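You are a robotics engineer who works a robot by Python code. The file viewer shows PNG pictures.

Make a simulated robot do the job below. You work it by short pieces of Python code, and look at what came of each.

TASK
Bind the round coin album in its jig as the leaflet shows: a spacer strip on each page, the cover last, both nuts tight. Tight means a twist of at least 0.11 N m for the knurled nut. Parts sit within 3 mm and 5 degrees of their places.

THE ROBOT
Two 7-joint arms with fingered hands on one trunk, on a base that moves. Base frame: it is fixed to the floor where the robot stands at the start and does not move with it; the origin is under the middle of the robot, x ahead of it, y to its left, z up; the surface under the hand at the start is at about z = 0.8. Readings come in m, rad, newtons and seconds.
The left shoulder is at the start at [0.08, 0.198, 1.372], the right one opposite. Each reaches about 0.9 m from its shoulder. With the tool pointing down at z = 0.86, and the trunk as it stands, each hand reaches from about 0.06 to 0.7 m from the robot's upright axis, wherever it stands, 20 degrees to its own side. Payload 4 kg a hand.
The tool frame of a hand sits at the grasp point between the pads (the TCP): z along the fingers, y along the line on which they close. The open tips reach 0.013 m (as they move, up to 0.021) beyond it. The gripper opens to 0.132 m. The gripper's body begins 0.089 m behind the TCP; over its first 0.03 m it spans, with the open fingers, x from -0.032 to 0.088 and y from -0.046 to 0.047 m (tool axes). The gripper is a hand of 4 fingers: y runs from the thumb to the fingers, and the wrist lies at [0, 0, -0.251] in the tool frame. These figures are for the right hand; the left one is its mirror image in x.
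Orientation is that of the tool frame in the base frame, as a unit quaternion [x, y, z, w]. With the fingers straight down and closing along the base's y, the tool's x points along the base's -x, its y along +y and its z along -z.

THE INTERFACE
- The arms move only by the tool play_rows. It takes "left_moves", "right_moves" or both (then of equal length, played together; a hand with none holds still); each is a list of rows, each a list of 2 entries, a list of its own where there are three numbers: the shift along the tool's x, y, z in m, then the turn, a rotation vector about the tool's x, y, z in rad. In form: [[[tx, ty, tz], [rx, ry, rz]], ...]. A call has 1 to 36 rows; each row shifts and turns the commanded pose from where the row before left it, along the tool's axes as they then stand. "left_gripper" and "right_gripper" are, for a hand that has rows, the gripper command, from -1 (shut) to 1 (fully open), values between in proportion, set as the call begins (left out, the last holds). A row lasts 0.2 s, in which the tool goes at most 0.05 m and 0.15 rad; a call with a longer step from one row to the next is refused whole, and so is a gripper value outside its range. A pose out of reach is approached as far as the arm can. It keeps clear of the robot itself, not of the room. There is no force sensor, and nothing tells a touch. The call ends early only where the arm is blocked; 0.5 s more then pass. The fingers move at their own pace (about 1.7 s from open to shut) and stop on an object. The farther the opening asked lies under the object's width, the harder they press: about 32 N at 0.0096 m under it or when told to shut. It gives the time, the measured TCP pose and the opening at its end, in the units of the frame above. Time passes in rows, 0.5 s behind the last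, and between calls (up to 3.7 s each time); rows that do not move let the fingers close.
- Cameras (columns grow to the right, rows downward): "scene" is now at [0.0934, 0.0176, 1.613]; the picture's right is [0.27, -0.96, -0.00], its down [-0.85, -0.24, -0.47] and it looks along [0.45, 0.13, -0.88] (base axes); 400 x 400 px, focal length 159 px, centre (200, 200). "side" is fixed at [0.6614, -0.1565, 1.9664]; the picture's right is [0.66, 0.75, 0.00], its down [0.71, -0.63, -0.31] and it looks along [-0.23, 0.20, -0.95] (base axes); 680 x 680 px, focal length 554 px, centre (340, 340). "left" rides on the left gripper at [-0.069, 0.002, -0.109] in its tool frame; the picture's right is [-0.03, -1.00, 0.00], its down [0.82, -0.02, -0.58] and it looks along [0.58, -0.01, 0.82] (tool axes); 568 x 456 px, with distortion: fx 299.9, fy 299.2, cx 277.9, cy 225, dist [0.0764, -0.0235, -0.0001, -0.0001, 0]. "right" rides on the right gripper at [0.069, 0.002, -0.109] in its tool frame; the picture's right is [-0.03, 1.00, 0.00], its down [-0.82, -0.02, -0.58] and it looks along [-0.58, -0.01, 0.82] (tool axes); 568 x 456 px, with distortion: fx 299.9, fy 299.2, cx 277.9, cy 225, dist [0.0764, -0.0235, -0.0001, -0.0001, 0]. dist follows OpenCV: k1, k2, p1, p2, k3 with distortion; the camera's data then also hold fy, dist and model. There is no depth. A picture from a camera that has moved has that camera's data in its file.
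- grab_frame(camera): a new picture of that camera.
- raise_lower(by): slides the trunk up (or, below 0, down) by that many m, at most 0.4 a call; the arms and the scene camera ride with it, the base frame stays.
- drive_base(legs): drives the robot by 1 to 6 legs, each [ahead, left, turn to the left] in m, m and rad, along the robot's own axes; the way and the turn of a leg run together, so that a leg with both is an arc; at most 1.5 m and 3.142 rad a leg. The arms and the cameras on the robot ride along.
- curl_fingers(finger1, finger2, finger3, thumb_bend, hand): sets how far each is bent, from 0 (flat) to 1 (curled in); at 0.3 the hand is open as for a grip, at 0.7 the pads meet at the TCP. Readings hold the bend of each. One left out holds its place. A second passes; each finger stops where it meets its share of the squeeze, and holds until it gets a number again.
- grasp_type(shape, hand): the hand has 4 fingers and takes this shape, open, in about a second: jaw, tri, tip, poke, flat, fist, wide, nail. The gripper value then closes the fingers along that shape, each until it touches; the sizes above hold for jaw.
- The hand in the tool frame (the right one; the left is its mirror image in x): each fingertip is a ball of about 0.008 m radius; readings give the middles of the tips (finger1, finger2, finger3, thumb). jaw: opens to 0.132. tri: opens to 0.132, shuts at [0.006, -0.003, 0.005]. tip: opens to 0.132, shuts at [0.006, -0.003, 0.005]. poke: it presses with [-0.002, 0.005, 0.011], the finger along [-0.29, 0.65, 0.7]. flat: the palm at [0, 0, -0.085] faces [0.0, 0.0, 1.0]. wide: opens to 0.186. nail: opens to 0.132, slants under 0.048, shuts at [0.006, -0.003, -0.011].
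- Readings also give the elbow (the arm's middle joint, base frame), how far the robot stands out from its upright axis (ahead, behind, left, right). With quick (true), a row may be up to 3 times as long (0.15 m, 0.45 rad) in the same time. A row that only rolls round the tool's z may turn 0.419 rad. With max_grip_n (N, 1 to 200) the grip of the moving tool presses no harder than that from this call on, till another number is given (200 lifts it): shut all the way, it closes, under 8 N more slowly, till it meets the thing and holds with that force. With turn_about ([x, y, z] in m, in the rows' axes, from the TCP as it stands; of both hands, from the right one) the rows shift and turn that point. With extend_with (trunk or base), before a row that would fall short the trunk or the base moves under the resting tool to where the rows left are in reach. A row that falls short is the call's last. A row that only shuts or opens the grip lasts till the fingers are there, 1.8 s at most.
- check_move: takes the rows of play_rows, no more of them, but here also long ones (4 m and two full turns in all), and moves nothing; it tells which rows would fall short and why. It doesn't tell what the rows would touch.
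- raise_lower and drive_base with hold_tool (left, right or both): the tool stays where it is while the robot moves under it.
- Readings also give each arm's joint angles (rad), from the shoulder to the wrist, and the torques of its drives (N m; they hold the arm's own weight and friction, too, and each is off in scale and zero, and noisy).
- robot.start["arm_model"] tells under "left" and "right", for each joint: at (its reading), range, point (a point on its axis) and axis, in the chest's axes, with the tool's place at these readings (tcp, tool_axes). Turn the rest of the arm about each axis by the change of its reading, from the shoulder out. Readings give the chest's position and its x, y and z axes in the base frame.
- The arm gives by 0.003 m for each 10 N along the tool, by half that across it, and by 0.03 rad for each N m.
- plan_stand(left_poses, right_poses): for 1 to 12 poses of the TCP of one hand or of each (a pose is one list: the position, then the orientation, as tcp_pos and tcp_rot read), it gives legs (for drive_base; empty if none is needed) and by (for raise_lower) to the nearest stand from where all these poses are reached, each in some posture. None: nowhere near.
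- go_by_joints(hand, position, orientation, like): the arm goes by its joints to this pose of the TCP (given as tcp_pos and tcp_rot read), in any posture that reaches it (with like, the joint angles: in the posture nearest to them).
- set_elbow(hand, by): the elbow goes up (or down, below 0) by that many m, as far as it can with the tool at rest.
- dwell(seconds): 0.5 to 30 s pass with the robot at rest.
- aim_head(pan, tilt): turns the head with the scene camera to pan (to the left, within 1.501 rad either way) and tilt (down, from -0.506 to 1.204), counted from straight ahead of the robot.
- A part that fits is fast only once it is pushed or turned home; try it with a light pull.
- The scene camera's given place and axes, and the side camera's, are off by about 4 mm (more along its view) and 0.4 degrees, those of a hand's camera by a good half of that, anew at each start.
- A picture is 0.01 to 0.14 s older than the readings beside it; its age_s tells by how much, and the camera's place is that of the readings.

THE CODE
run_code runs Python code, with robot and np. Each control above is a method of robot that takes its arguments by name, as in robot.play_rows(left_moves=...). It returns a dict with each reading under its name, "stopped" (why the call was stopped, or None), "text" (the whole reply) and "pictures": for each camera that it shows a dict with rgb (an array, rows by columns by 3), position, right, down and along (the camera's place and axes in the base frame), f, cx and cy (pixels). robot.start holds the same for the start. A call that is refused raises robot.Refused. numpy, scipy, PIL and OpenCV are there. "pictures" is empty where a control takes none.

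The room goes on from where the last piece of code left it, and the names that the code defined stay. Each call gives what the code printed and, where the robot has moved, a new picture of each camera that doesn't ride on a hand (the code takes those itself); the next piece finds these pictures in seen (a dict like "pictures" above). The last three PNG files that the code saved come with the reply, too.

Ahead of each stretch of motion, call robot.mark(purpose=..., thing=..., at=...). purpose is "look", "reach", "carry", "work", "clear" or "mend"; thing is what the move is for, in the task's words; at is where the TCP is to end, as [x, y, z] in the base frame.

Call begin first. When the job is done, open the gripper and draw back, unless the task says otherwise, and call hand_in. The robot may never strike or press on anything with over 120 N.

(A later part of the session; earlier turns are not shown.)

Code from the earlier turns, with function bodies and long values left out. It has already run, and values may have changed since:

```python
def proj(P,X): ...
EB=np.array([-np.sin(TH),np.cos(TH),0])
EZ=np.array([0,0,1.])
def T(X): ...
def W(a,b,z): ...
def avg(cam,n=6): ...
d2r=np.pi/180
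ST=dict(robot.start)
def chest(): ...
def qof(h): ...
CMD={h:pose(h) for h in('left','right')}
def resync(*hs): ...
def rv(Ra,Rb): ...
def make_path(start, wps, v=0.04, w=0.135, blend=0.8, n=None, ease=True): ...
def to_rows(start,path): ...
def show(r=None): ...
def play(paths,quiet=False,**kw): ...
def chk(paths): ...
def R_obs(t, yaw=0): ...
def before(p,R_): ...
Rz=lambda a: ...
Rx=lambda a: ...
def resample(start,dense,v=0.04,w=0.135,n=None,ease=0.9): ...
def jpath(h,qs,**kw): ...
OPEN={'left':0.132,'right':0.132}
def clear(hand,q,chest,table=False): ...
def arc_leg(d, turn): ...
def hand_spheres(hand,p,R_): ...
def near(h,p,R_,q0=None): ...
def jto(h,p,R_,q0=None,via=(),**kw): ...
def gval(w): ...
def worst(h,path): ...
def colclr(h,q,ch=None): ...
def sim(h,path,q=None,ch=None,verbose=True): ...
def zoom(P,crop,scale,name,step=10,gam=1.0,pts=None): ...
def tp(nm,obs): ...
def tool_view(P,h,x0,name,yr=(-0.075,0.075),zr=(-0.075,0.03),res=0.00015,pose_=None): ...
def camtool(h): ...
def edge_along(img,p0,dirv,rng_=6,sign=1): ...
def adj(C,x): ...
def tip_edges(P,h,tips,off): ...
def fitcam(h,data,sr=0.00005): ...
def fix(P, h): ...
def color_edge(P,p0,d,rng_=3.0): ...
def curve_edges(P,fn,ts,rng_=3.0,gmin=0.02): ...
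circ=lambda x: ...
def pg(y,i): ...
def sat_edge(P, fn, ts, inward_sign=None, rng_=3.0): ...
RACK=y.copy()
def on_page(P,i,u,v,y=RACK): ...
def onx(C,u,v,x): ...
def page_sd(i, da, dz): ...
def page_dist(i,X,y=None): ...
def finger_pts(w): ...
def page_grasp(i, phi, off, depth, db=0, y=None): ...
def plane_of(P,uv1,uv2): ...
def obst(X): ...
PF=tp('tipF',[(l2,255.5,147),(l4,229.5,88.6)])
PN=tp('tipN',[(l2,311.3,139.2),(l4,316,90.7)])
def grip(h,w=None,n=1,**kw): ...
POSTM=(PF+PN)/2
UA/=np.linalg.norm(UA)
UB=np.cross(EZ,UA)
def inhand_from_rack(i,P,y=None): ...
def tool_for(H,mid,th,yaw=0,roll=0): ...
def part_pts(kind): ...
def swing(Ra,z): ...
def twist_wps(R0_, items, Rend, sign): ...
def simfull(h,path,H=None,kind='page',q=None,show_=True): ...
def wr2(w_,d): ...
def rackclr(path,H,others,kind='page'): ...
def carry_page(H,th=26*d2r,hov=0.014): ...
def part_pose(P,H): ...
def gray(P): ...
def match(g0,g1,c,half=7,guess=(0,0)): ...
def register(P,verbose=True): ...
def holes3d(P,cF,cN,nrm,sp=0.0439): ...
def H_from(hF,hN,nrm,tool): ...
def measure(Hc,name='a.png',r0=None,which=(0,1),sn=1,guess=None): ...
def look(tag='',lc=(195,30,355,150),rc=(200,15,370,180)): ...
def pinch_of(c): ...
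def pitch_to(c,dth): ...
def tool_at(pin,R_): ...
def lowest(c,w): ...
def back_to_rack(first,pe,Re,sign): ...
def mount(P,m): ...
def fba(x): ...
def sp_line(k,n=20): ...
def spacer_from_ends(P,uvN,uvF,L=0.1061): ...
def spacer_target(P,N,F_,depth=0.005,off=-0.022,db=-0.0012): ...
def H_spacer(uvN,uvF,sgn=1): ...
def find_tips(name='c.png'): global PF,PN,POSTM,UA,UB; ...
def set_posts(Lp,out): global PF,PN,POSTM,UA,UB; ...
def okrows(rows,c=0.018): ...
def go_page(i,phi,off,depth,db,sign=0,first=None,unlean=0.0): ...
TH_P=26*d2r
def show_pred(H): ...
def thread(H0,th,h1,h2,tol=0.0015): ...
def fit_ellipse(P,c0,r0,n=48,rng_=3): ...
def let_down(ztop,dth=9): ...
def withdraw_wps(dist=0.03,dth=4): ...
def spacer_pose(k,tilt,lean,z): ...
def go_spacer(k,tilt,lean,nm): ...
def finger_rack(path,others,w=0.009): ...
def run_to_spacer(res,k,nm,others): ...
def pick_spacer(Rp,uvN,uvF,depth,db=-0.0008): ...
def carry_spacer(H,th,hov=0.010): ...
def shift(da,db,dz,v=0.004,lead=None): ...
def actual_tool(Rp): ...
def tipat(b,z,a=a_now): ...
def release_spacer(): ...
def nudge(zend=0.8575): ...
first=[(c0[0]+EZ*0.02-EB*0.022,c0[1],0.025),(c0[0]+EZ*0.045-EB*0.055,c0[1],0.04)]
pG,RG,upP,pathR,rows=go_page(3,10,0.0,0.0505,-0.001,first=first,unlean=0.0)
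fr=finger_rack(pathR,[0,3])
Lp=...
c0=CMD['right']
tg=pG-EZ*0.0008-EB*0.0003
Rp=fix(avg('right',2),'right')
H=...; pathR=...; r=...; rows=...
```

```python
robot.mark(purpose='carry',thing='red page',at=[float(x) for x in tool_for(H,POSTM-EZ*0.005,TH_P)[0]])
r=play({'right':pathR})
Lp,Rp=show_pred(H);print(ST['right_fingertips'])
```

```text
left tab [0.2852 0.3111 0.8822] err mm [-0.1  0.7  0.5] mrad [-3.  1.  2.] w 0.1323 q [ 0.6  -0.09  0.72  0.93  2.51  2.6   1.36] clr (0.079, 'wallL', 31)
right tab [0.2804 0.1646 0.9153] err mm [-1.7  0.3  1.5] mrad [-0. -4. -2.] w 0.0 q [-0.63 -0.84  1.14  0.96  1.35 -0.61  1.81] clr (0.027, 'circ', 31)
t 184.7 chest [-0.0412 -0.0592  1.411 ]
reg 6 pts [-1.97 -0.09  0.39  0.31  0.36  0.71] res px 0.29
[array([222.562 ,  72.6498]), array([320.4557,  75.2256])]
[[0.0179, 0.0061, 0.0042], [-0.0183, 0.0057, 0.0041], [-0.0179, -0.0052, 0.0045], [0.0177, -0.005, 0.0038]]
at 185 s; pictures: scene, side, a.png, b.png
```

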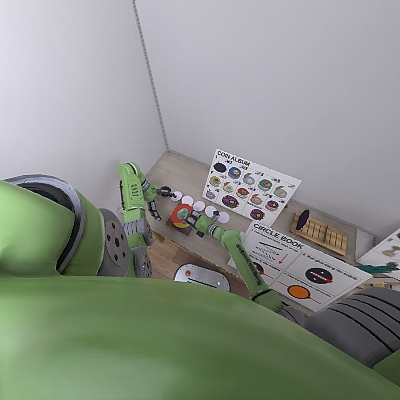

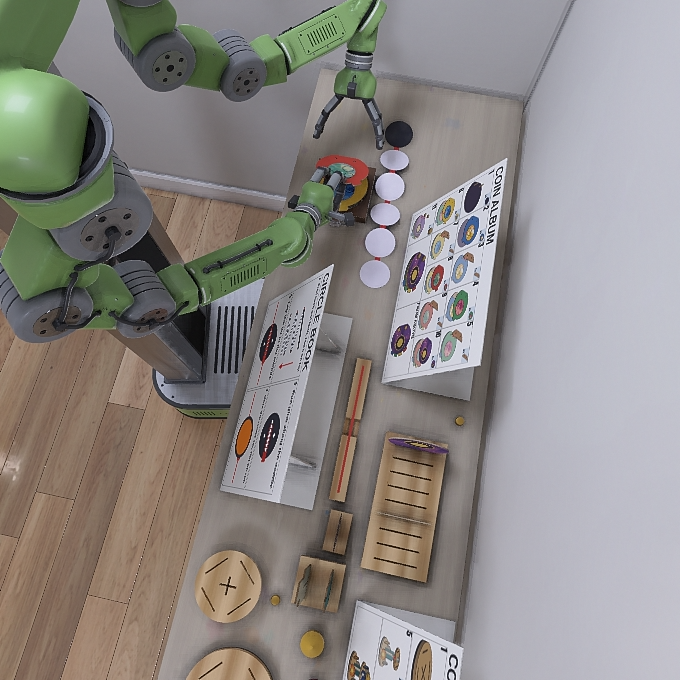

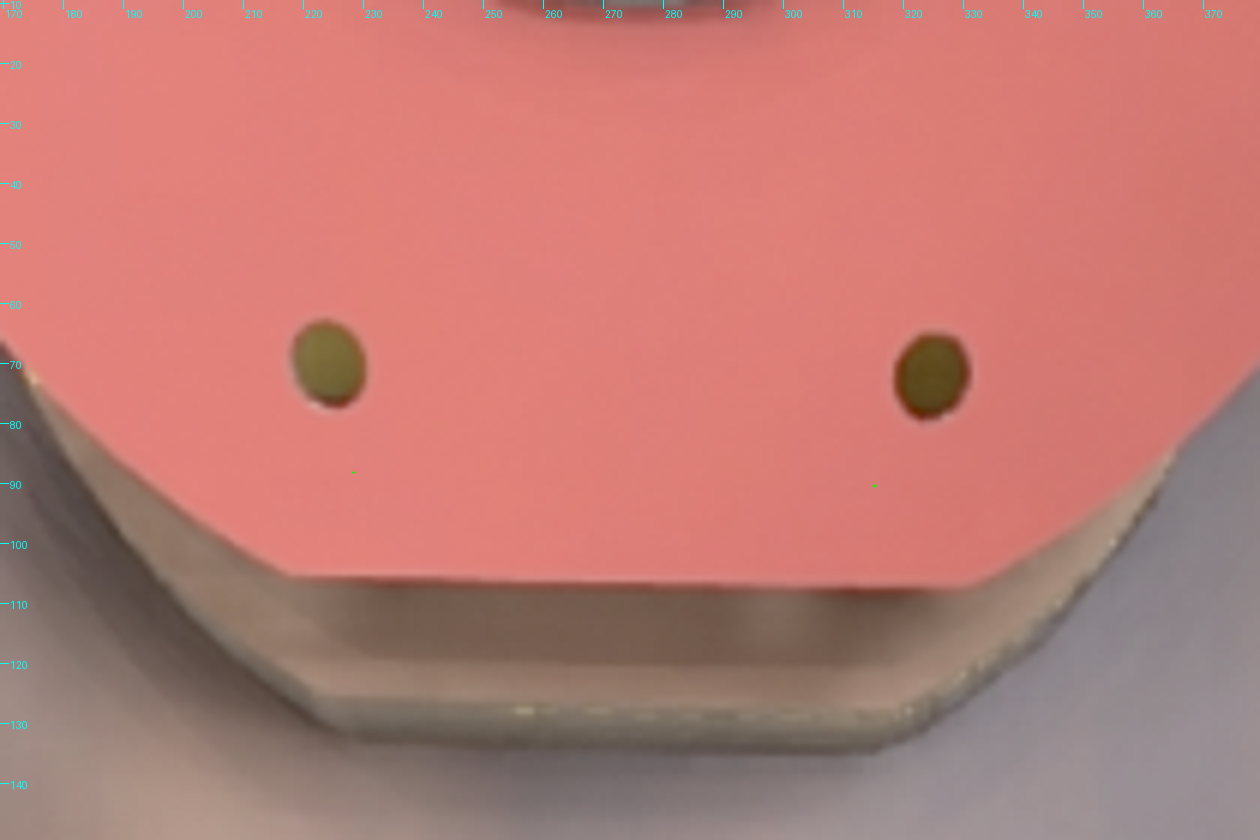

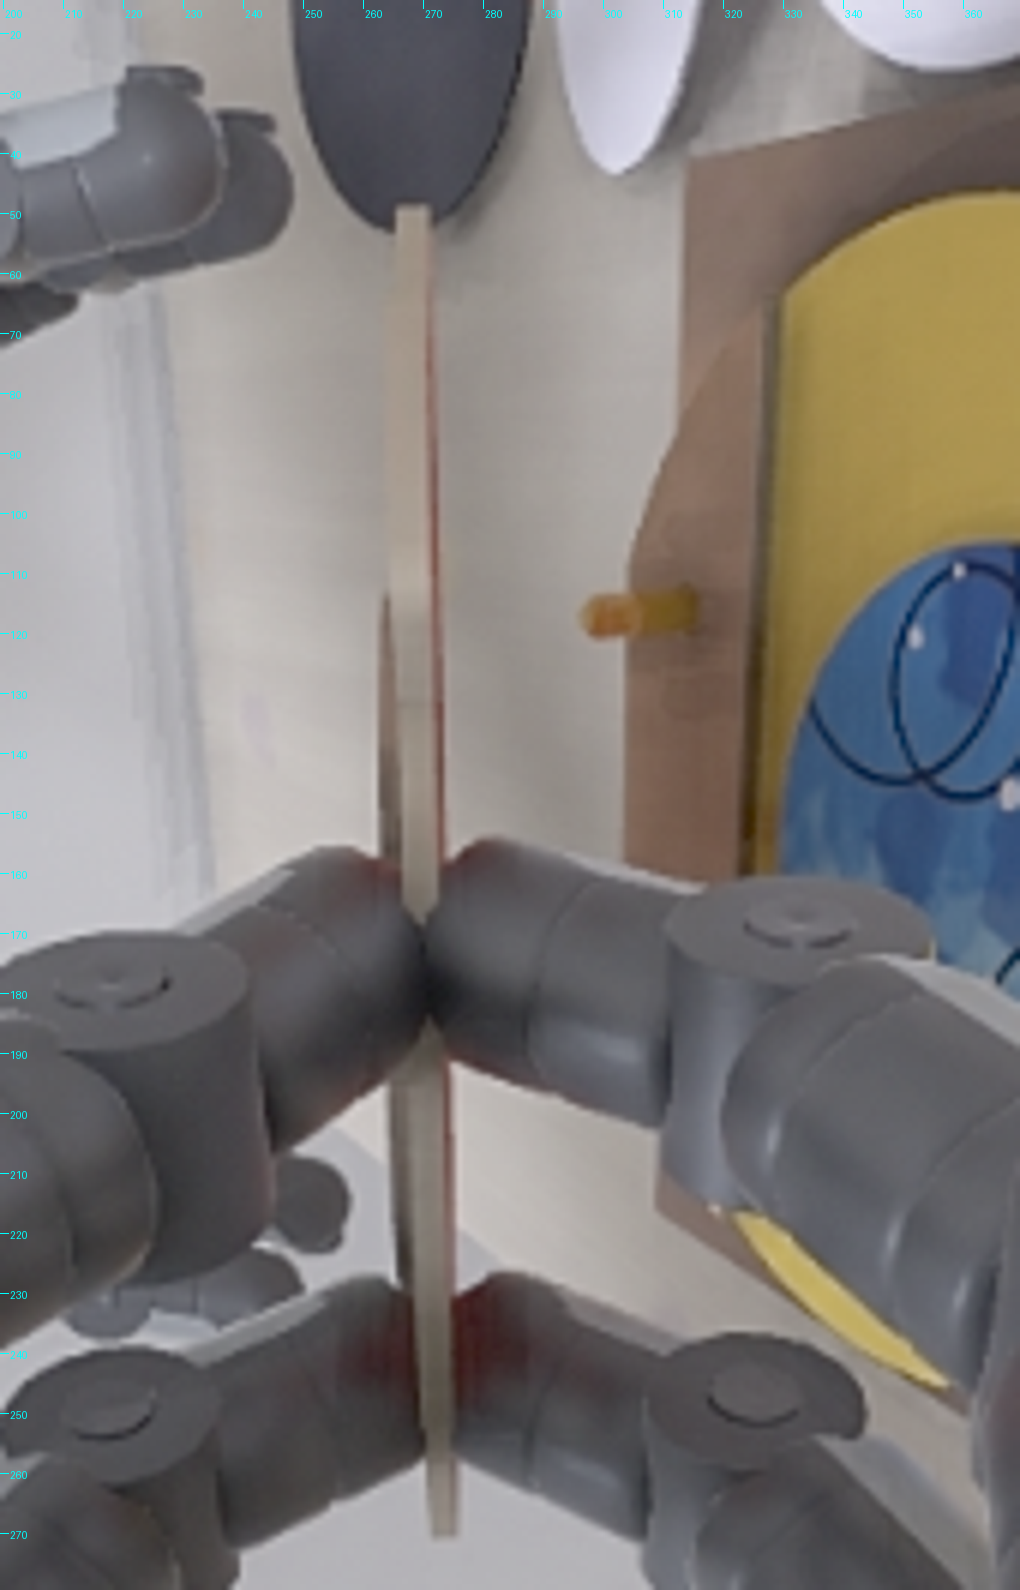

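```python
Hc,Lp,Rp,hh=measure(H,guess=[(224.3,70.2),(324.8,72.2)])
d=((hh[0]-PF)+(hh[1]-PN))/2;d=np.array([d@UA,d@UB,d[2]]);print(d)
if abs(d[2]-0.018)<0.005 and np.abs(d[:2]).max()<0.005:
    r=shift(-0.85*d[0],0.8*(0.0006-d[1]),0.0042-d[2],v=0.006);print(r['stopped'])
    Hc,Lp,Rp,hh=measure(Hc)
    zoom(Rp,(200,15,370,280),5,'b.png',gam=0.6)
```

```text
reg 6 pts [-1.96 -0.09  0.42  0.27  0.41  0.71] res px 0.27
hole [224.42  70.17] [ 12.1  15.1 158.4] pred [224.3  70.2]
hole [324.84  72.24] [12.4 14.8 20.1] pred [324.8  72.2]
holes - tips mm [-1.33  0.69 19.81] [-1.5   0.42 19.69] off tool plane mm 2.41
[-0.0014  0.0006  0.0198]
None
reg 6 pts [-1.88  0.07 -0.03 -0.41  0.79  0.62] res px 0.25
hole [228.08  85.16] [ 10.7  13.1 163.8] pred [227.3  85.4]
hole [317.24  86.75] [10.9 13.  24.3] pred [317.5  87.2]
holes - tips mm [-0.24  0.01  2.83] [-0.41 -0.36  2.72] off tool plane mm 1.53
at 186 s; pictures: scene, side, a.png, b.png
```

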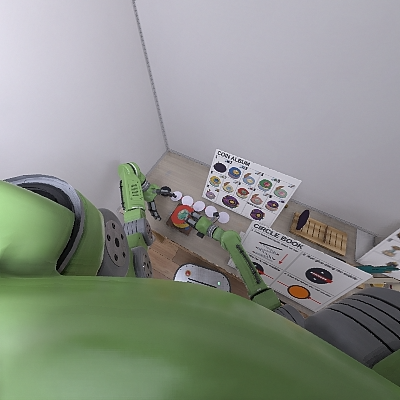

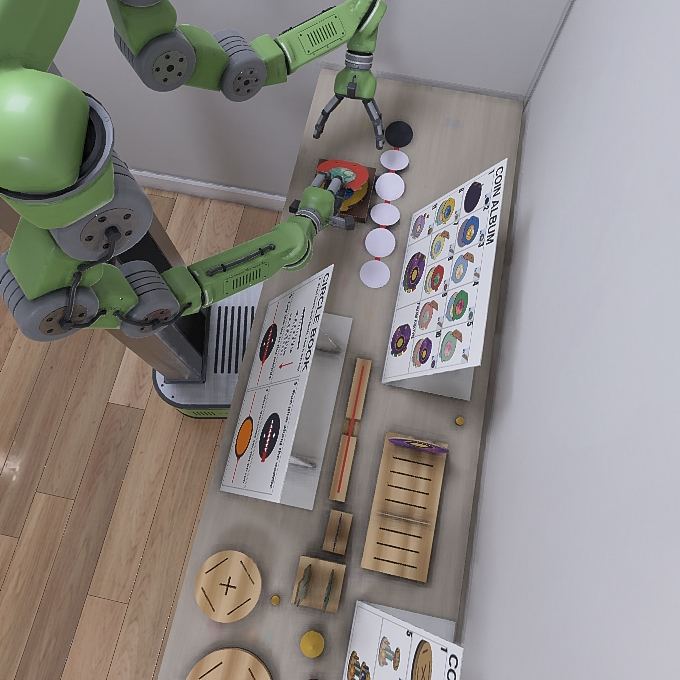

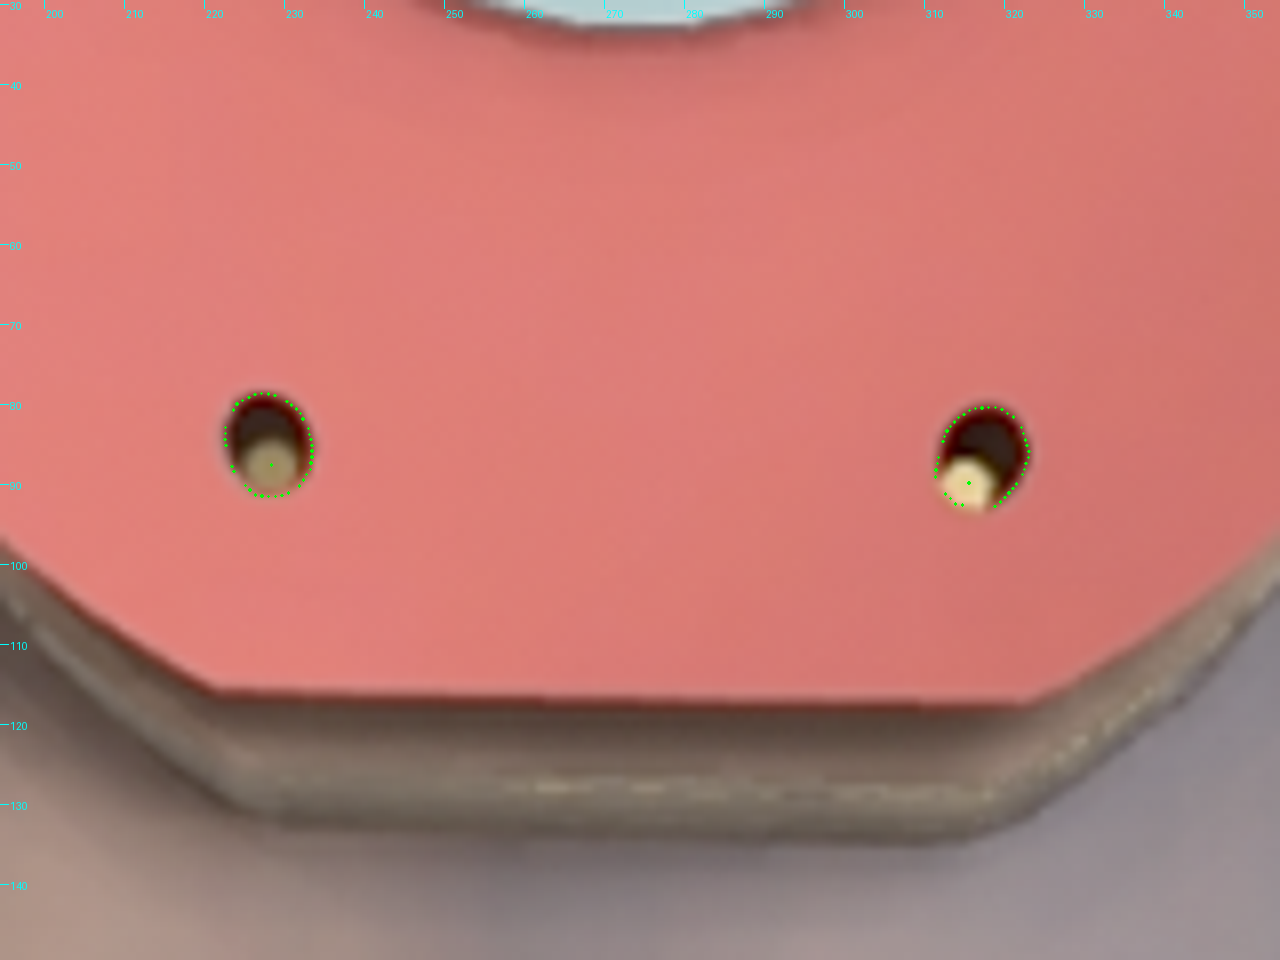

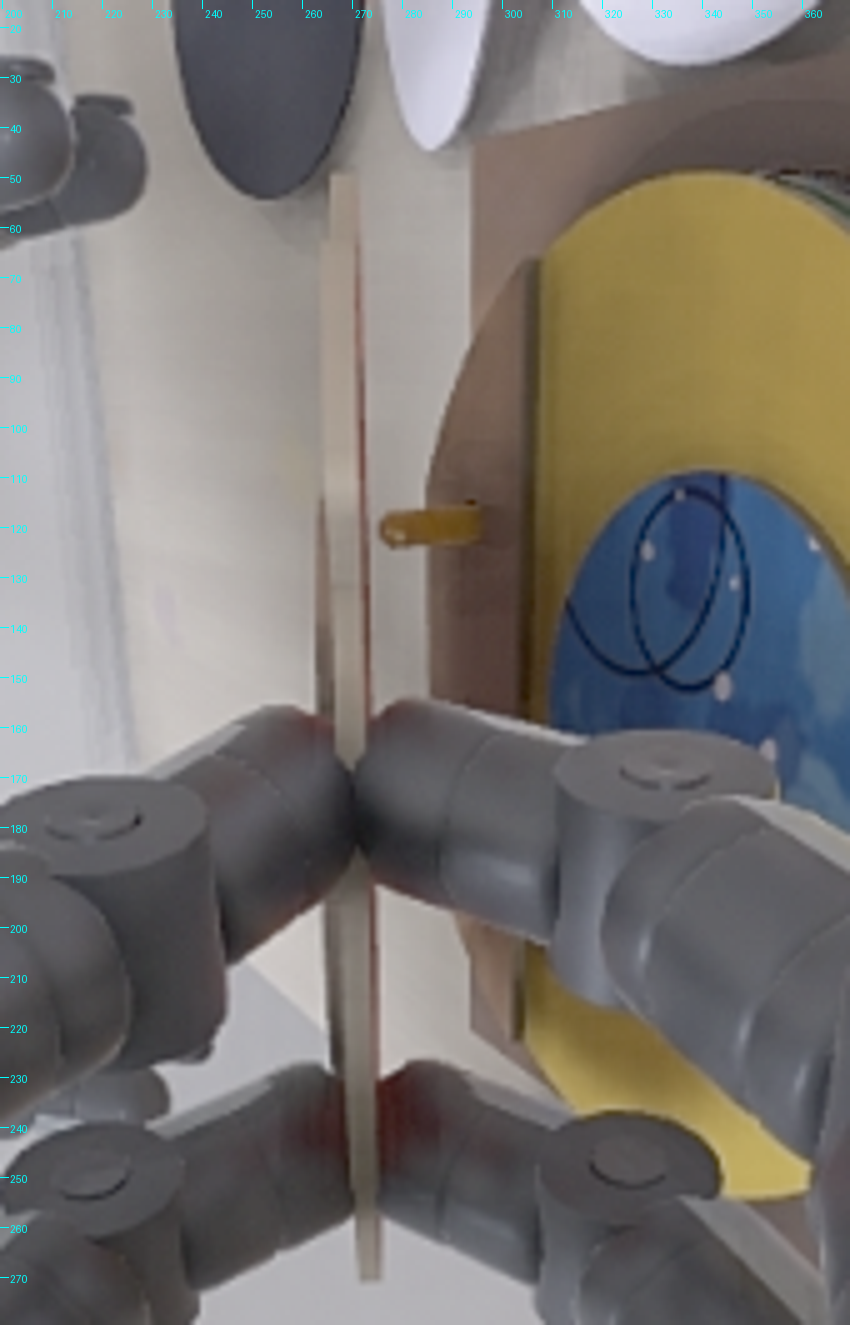

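```python
r=shift(0.0003,0.0006,-0.0073,v=0.0035,lead=-0.001);print(r['stopped'])
Lp,Rp=look(rc=(200,15,370,280));print('tool-cmd',1000*T(Rp['toolp']-CMD['right'][0]),ST['right_fingertips'])
```

```text
None
reg 6 pts [-1.74 -0.01  0.57 -0.28  1.59  1.79] res px 0.66
tool-cmd [-1.5647  0.0587  0.8052] [[0.0179, 0.0061, 0.0042], [-0.0183, 0.0057, 0.0041], [-0.0179, -0.0052, 0.0045], [0.0177, -0.005, 0.0038]]
at 187 s; pictures: scene, side, a.png, b.png
```

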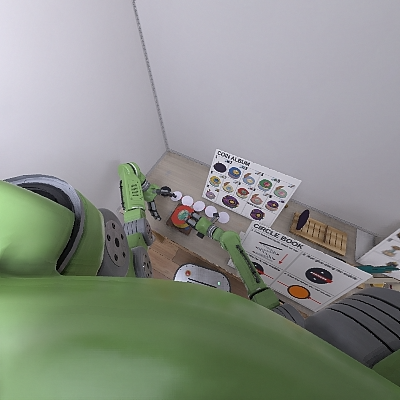

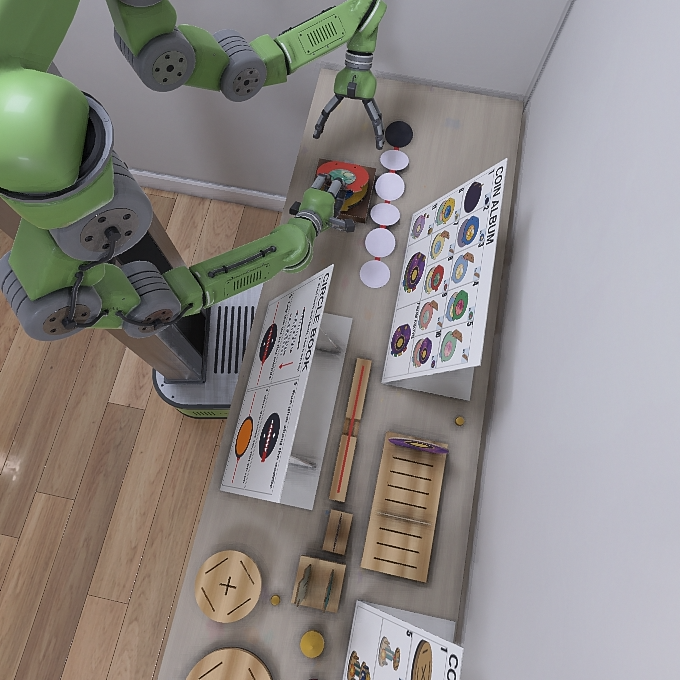

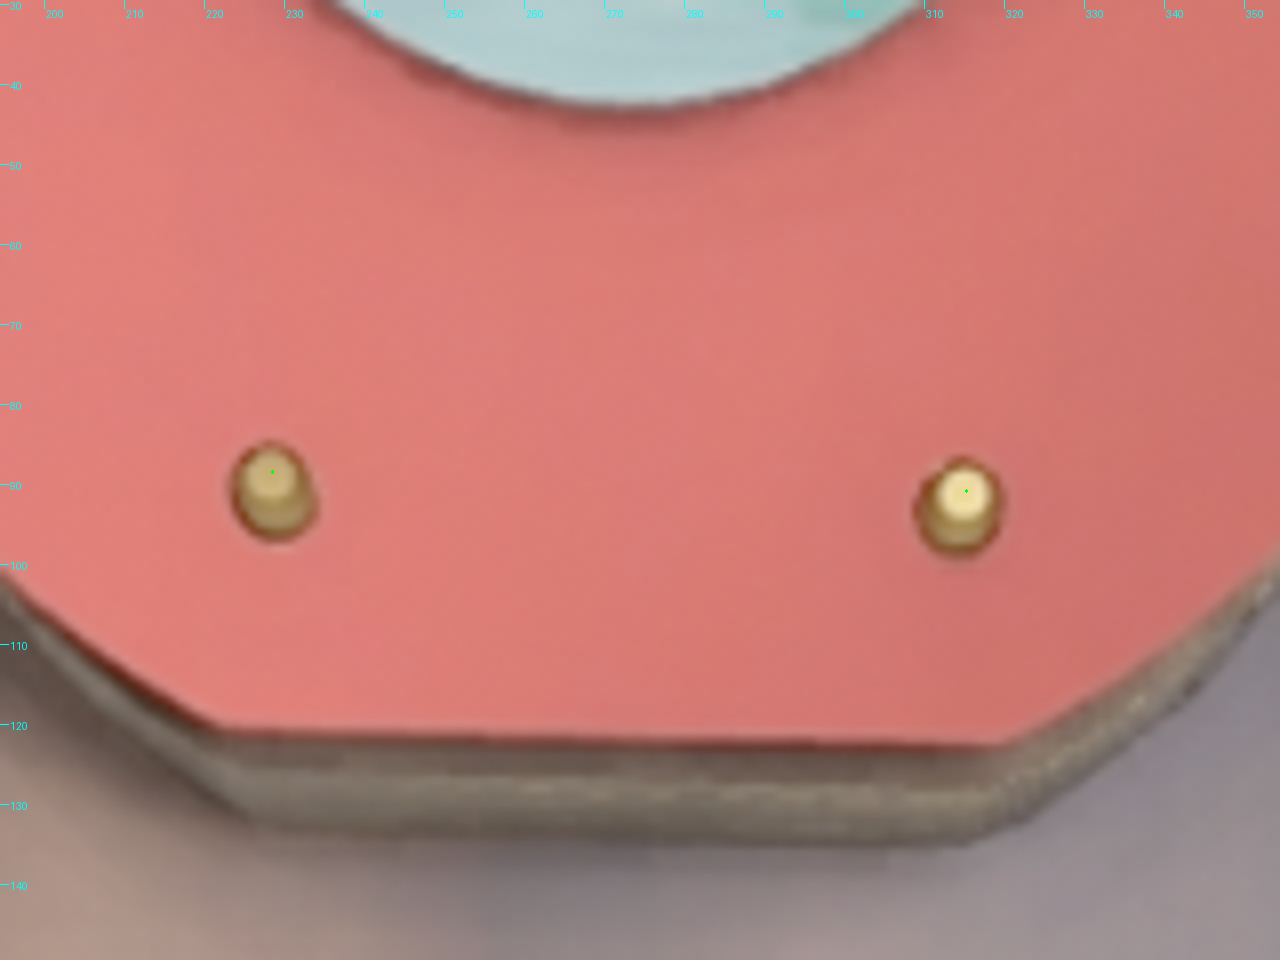

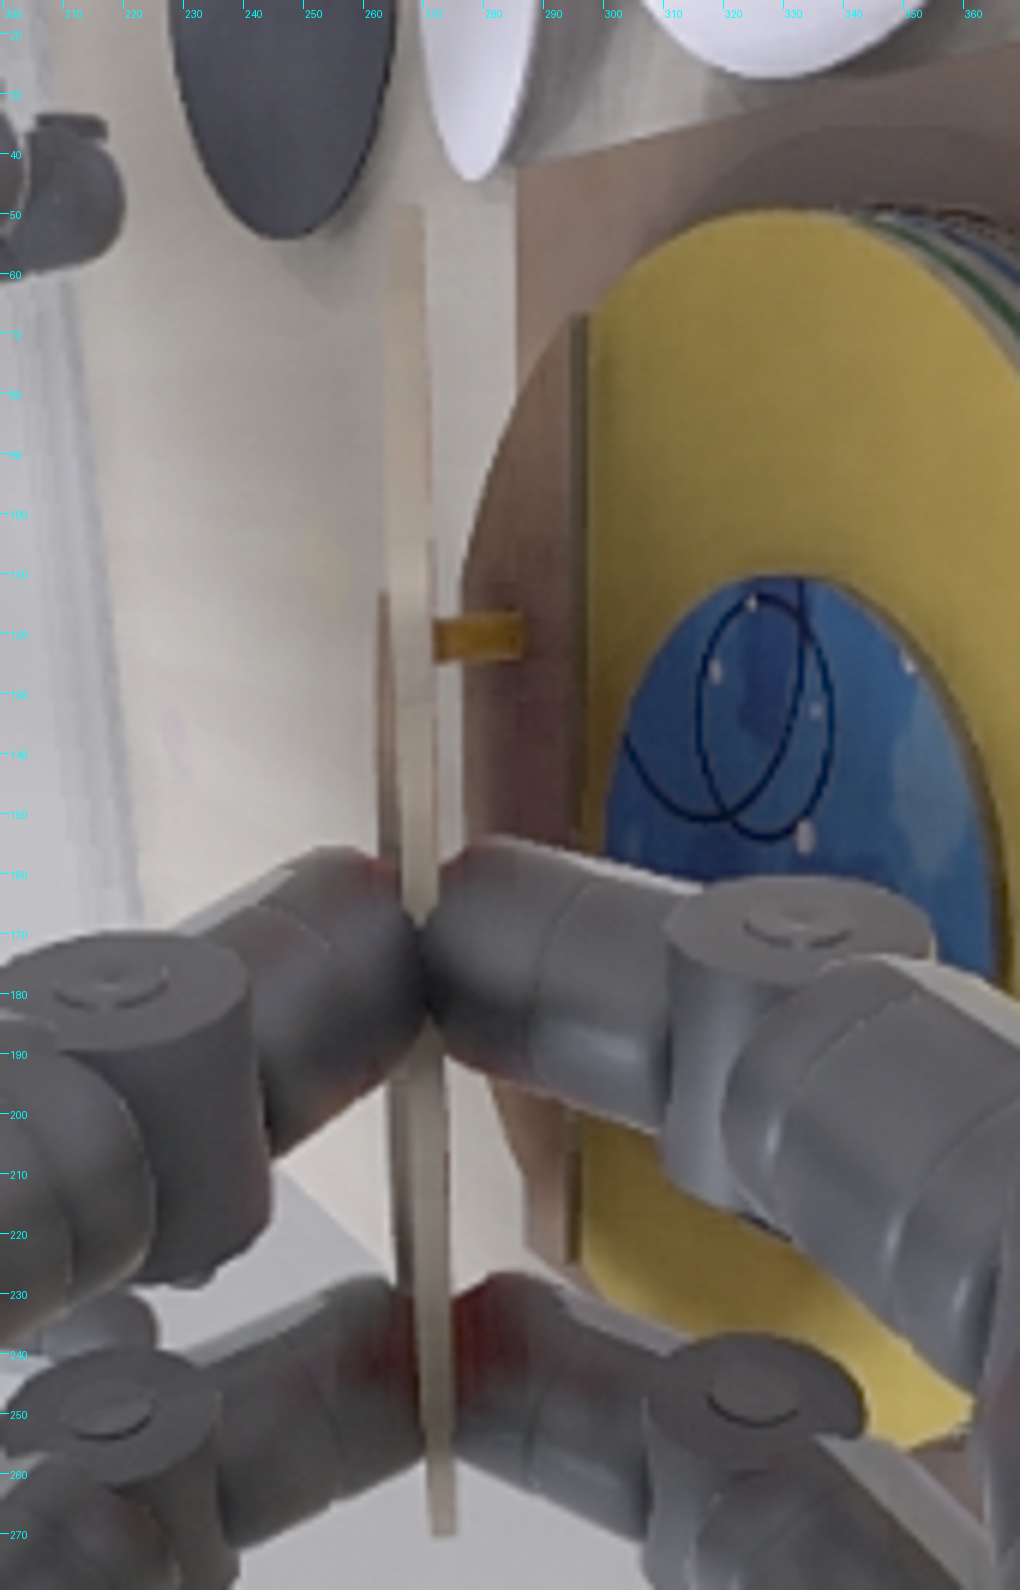

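```python
robot.mark(purpose='clear',thing='red page',at=[float(x) for x in CMD['right'][0]-EZ*0.025])
r=let_down(0.839)
Lp,Rp=look(lc=(150,0,400,170),rc=(170,15,400,280))
withdraw_wps.__defaults__=(0.028,4)
res=go_spacer(1,0.02,0.025,'spacer strip')
if res: print(finger_rack(res[0],[0]))
```

```text
sink -0.022820200604304675
rows 10 min clr (0.016, 'circ', 31) part 9 col 0.06 e 0.0000 dq 0.07
left tab [0.2851 0.3111 0.8821] err mm [-0.2  0.7  0.4] mrad [-3.  1.  2.] w 0.1323 q [ 0.6  -0.09  0.72  0.93  2.51  2.6   1.35] clr (0.078, 'wallL', 31)
right tab [0.2812 0.1625 0.8704] err mm [-2.4  0.2  1.6] mrad [-0.  3.  0.] w 0.0157 q [-0.68 -0.8   1.22  0.78  1.1  -0.55  1.97] clr (0.034, 'circ', 31)
t 190.3 chest [-0.0411 -0.0591  1.411 ]
reg 6 pts [-1.81 -0.11  0.19  0.3   1.05  0.24] res px 0.26
rows 37 min clr (0.013, 'circ', 26) part 9 col 0.017 e 0.0001 dq 0.23
[ 0.73  0.59  0.04  0.84  0.52 -1.72 -1.55]
every row is in reach
right fingertips at the last pose, as now bent (base frame): [[0.704, -0.08, 0.835], [0.733, -0.058, 0.836], [0.752, -0.084, 0.837], [0.722, -0.104, 0.836]]
at 190 s; pictures: scene, side, a.png, b.png
```

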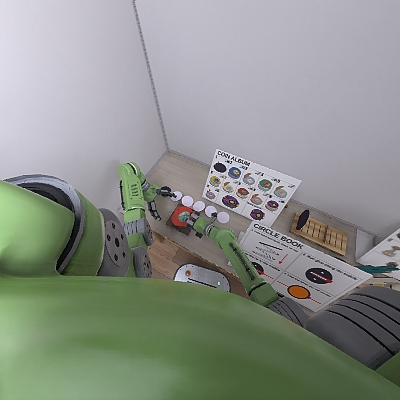

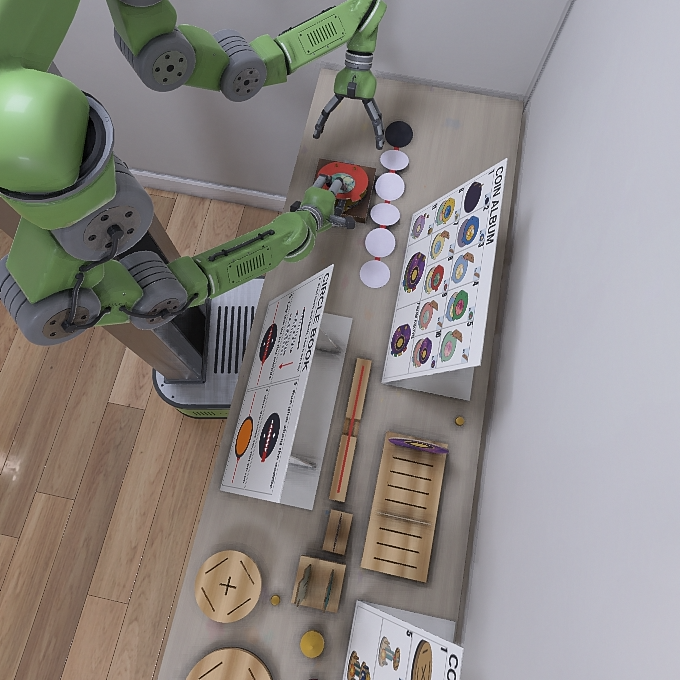

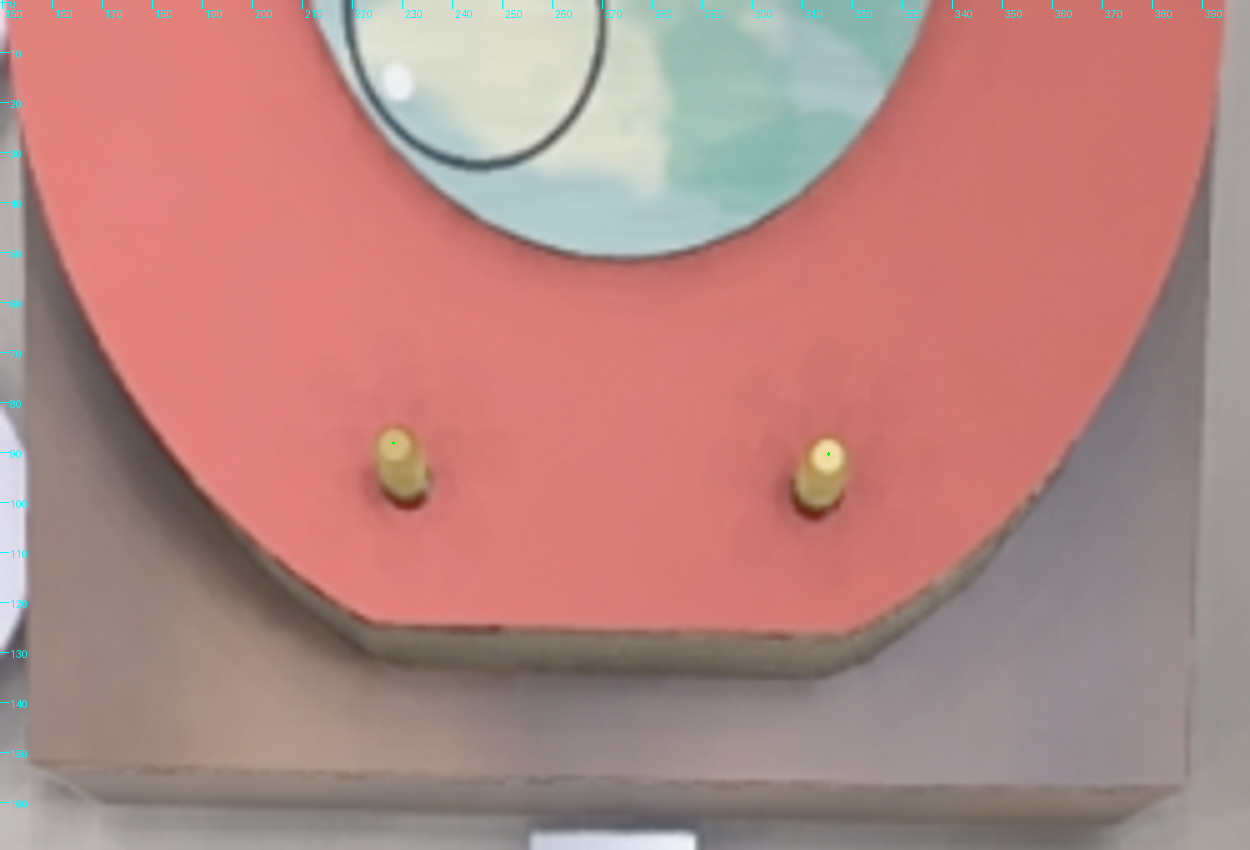

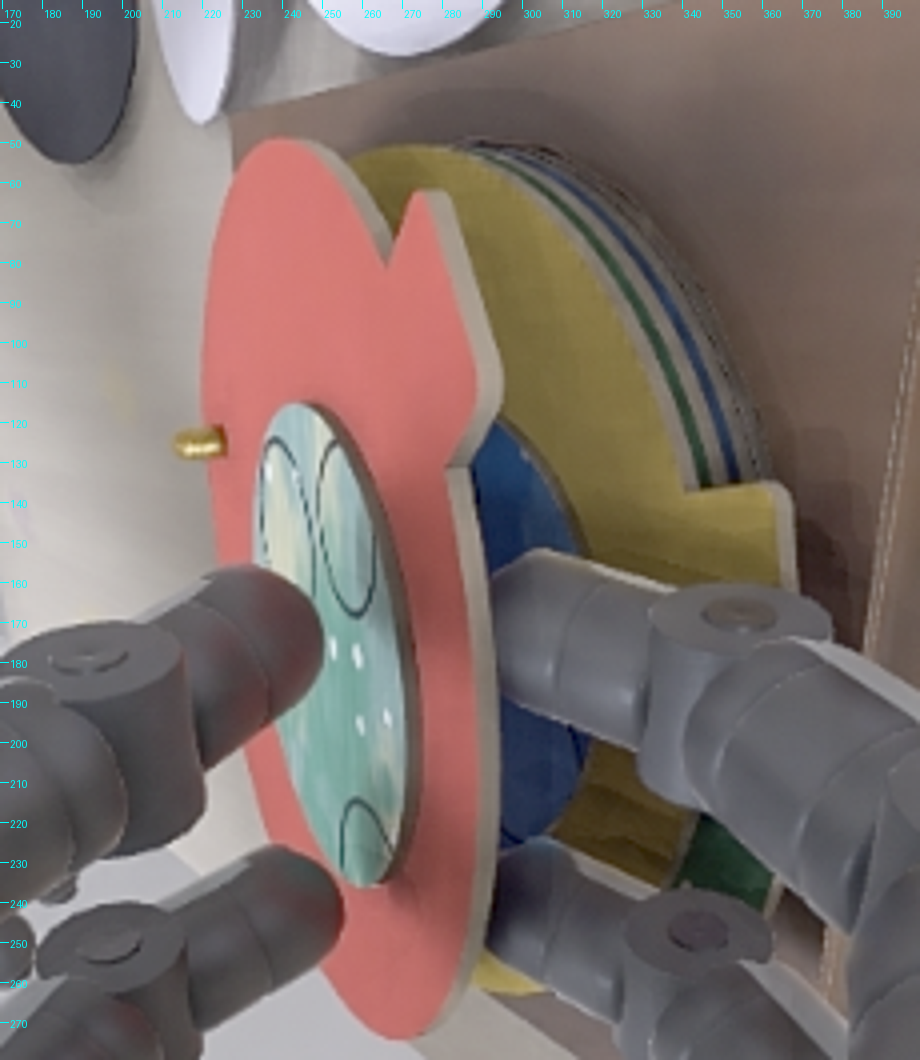

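```python
for tl in (0.0,-0.015):
    res=go_spacer(1,tl,0.025,'spacer strip')
    if res: print(tl,finger_rack(res[0],[0]))
```

```text
rows 37 min clr (0.017, 'circ', 26) part 9 col 0.017 e 0.0001 dq 0.23
[ 0.72  0.62  0.01  0.81  0.51 -1.73 -1.54]
every row is in reach
right fingertips at the last pose, as now bent (base frame): [[0.704, -0.08, 0.835], [0.733, -0.058, 0.835], [0.752, -0.084, 0.836], [0.722, -0.104, 0.836]]
rows 37 min clr (0.02, 'circ', 26) part 9 col 0.017 e 0.0001 dq 0.23
[ 0.72  0.65 -0.    0.79  0.5  -1.73 -1.53]
every row is in reach
right fingertips at the last pose, as now bent (base frame): [[0.704, -0.08, 0.835], [0.733, -0.058, 0.835], [0.752, -0.084, 0.836], [0.722, -0.104, 0.836]]
-0.015 0.0773
at 190 s; pictures: scene, side
```

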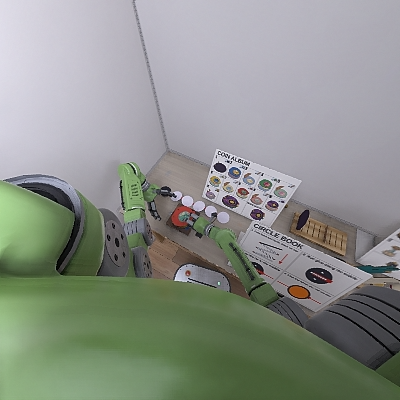

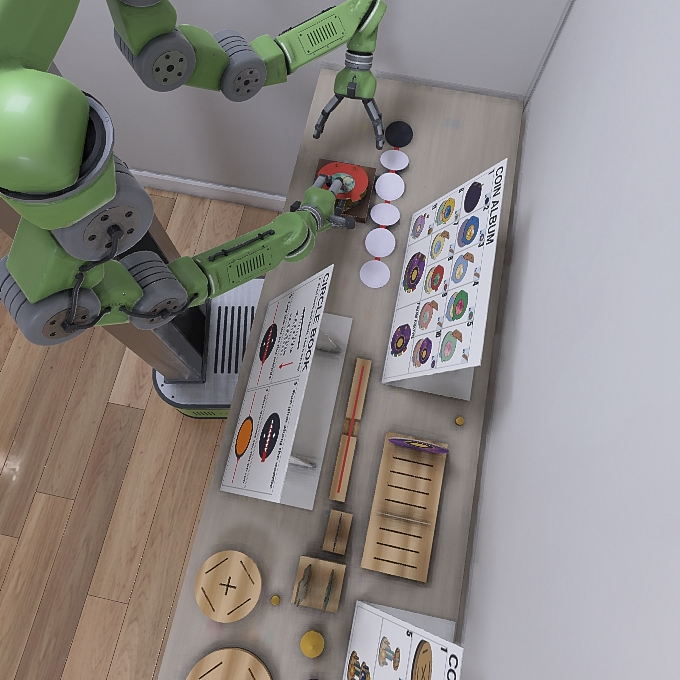

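```python
Rp,Lp=run_to_spacer(res,1,'spacer strip',[0])
```

```text
fingers to pages 0.0773
left tab [0.2842 0.3108 0.8828] err mm [-1.1  0.4  1.1] mrad [-2.  3.  3.] w 0.1323 q [ 0.6  -0.1   0.75  0.89  2.54  2.56  1.38] clr (0.08, 'wallL', 31)
right tab [ 0.5354 -0.5031  0.8535] err mm [ 1.  -1.4  2.5] mrad [ 2. -2. -2.] w 0.0084 q [ 0.72  0.51  0.32  0.61  0.5  -1.72 -1.54] clr (0.036, 'circ', 26)
t 198.8 chest [-0.0412 -0.0601  1.416 ]
tool-cmd [-0.3302 -1.5638  1.8744]
reg 6 pts [-2.32 -0.48  1.05 -0.69  1.12  2.52] res px 0.3
at 199 s; pictures: scene, side, b.png, c.png, a.png
```

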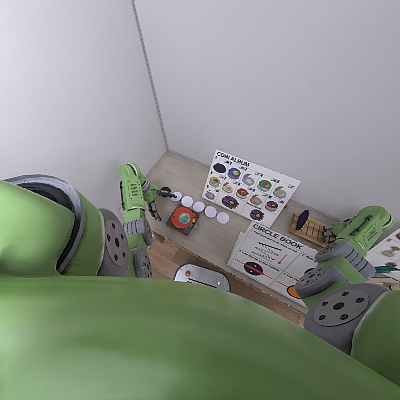

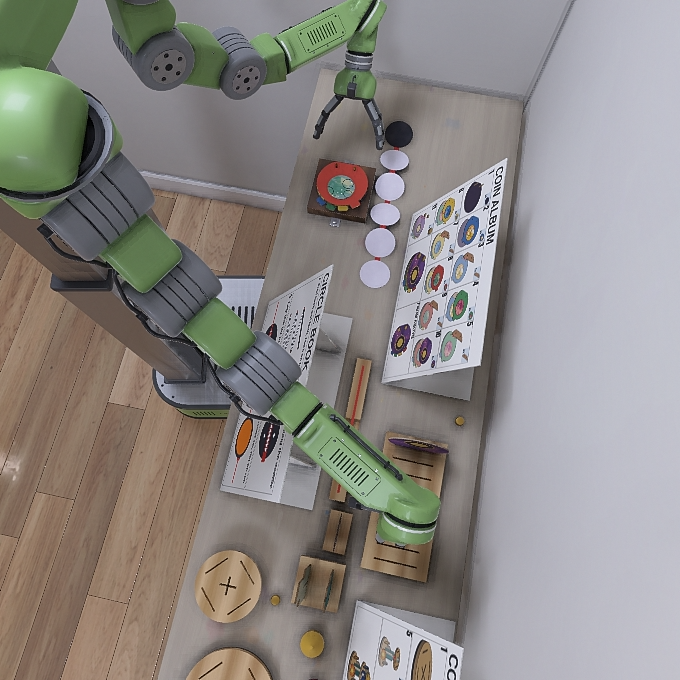

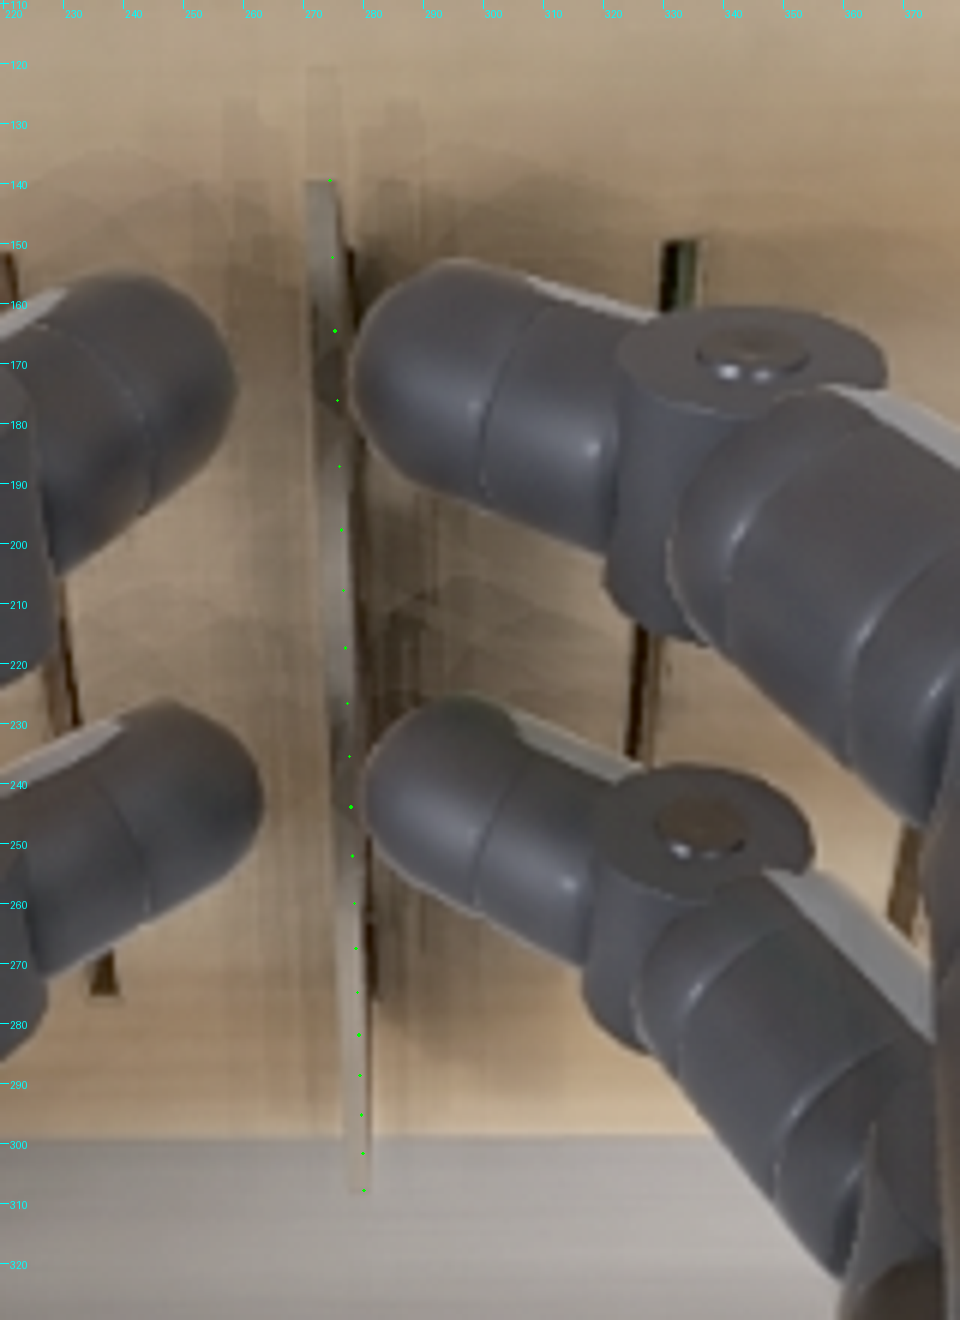

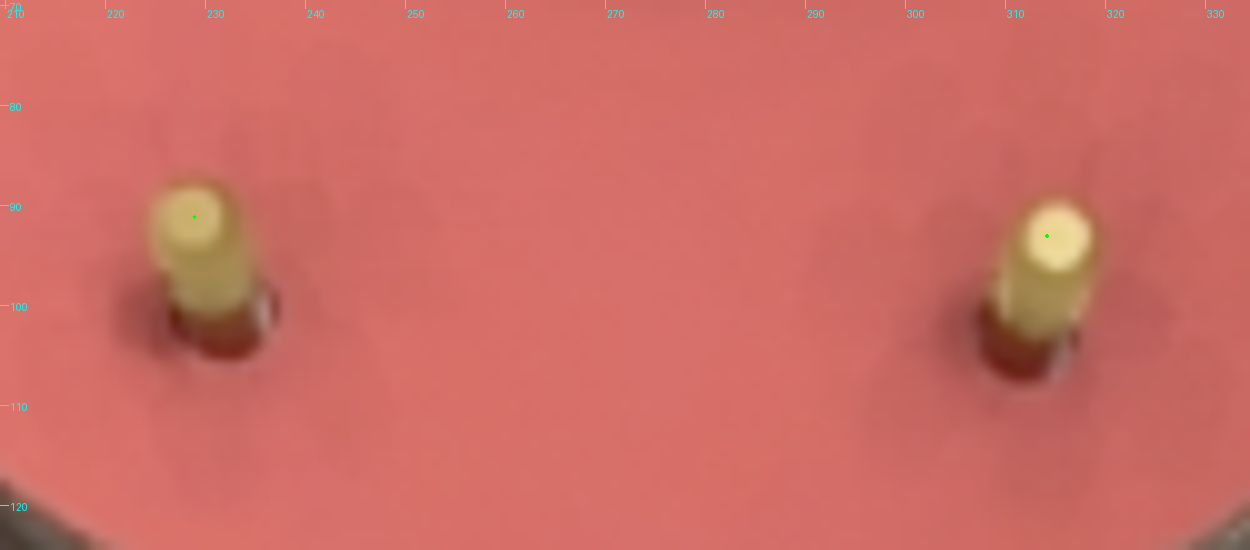

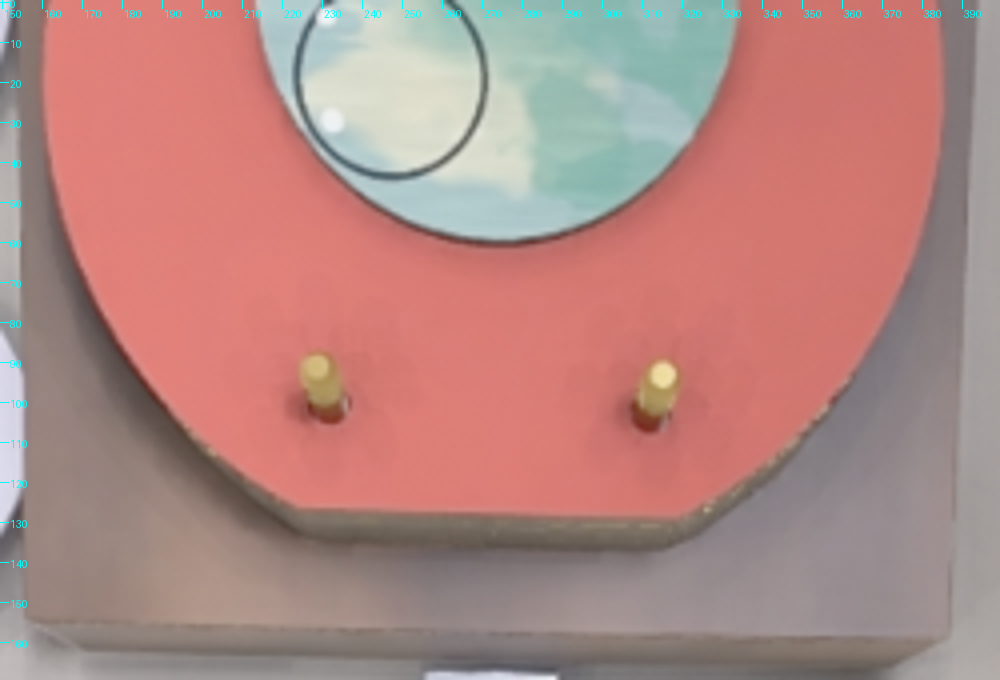

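```python
set_posts(Lp,[(228.7,91.0),(315.3,93.1)])
HS=pick_spacer(Rp,(272.8,139.4),(279.4,308.3),0.005)
print(HS)
TH_S=39*d2r
pathR=carry_spacer(HS,TH_S,0.008);rows=simfull('right',pathR,HS,'spacer',show_=0);print('rack',rackclr(pathR,HS,[0],'spacer'),finger_rack(pathR,[0],0.003),okrows(rows));r=chk({'right':pathR});show()
```

```text
posts moved mm [-0.18  0.29  0.  ] [-0.15  0.2   0.  ] sp 0.04370509374139907
ends [ 0.5041 -0.501   0.8394] [ 0.6102 -0.5022  0.8394] in tool mm [29.7796  2.1909 13.8549] [-76.3099   2.5676  12.4082]
shift mm [  1.1753   1.2559 -13.5066]
right width 0.0 tips [[0.0174, 0.0074, 0.0049], [-0.0181, 0.007, 0.005], [-0.0177, -0.007, 0.0045], [0.019, -0.0065, 0.0039]] stopped None
(array([-0.0221,  0.0015,  0.0129]), array([[-0.9999, -0.0136,  0.    ],
       [ 0.    ,  0.    ,  1.    ],
       [-0.0136,  0.9999,  0.    ]]))
rows 28 min clr (0.035, 'circ', 26) part 0.033 col 0.014 e 0.0002 dq 0.18
rack 0.0579 0.0829 True
every row is in reach
right fingertips at the last pose, as now bent (base frame): [[0.048, 0.345, 0.875], [0.077, 0.367, 0.875], [0.082, 0.36, 0.865], [0.053, 0.337, 0.865]]
left tab [0.2843 0.3109 0.8827] err mm [-1.   0.5  1. ] mrad [-2.  3.  3.] w 0.1323 q [ 0.6  -0.1   0.75  0.89  2.54  2.56  1.38] clr (0.079, 'wallL', 31)
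right tab [ 0.536  -0.5005  0.8395] err mm [ 0.4 -0.1  2. ] mrad [1. 0. 2.] w 0.0 q [ 0.71  0.55  0.26  0.58  0.47 -1.66 -1.56] clr (0.033, 'circ', 26)
t 202.0 chest [-0.0411 -0.06    1.416 ]
at 202 s; pictures: scene, side, c.png
```

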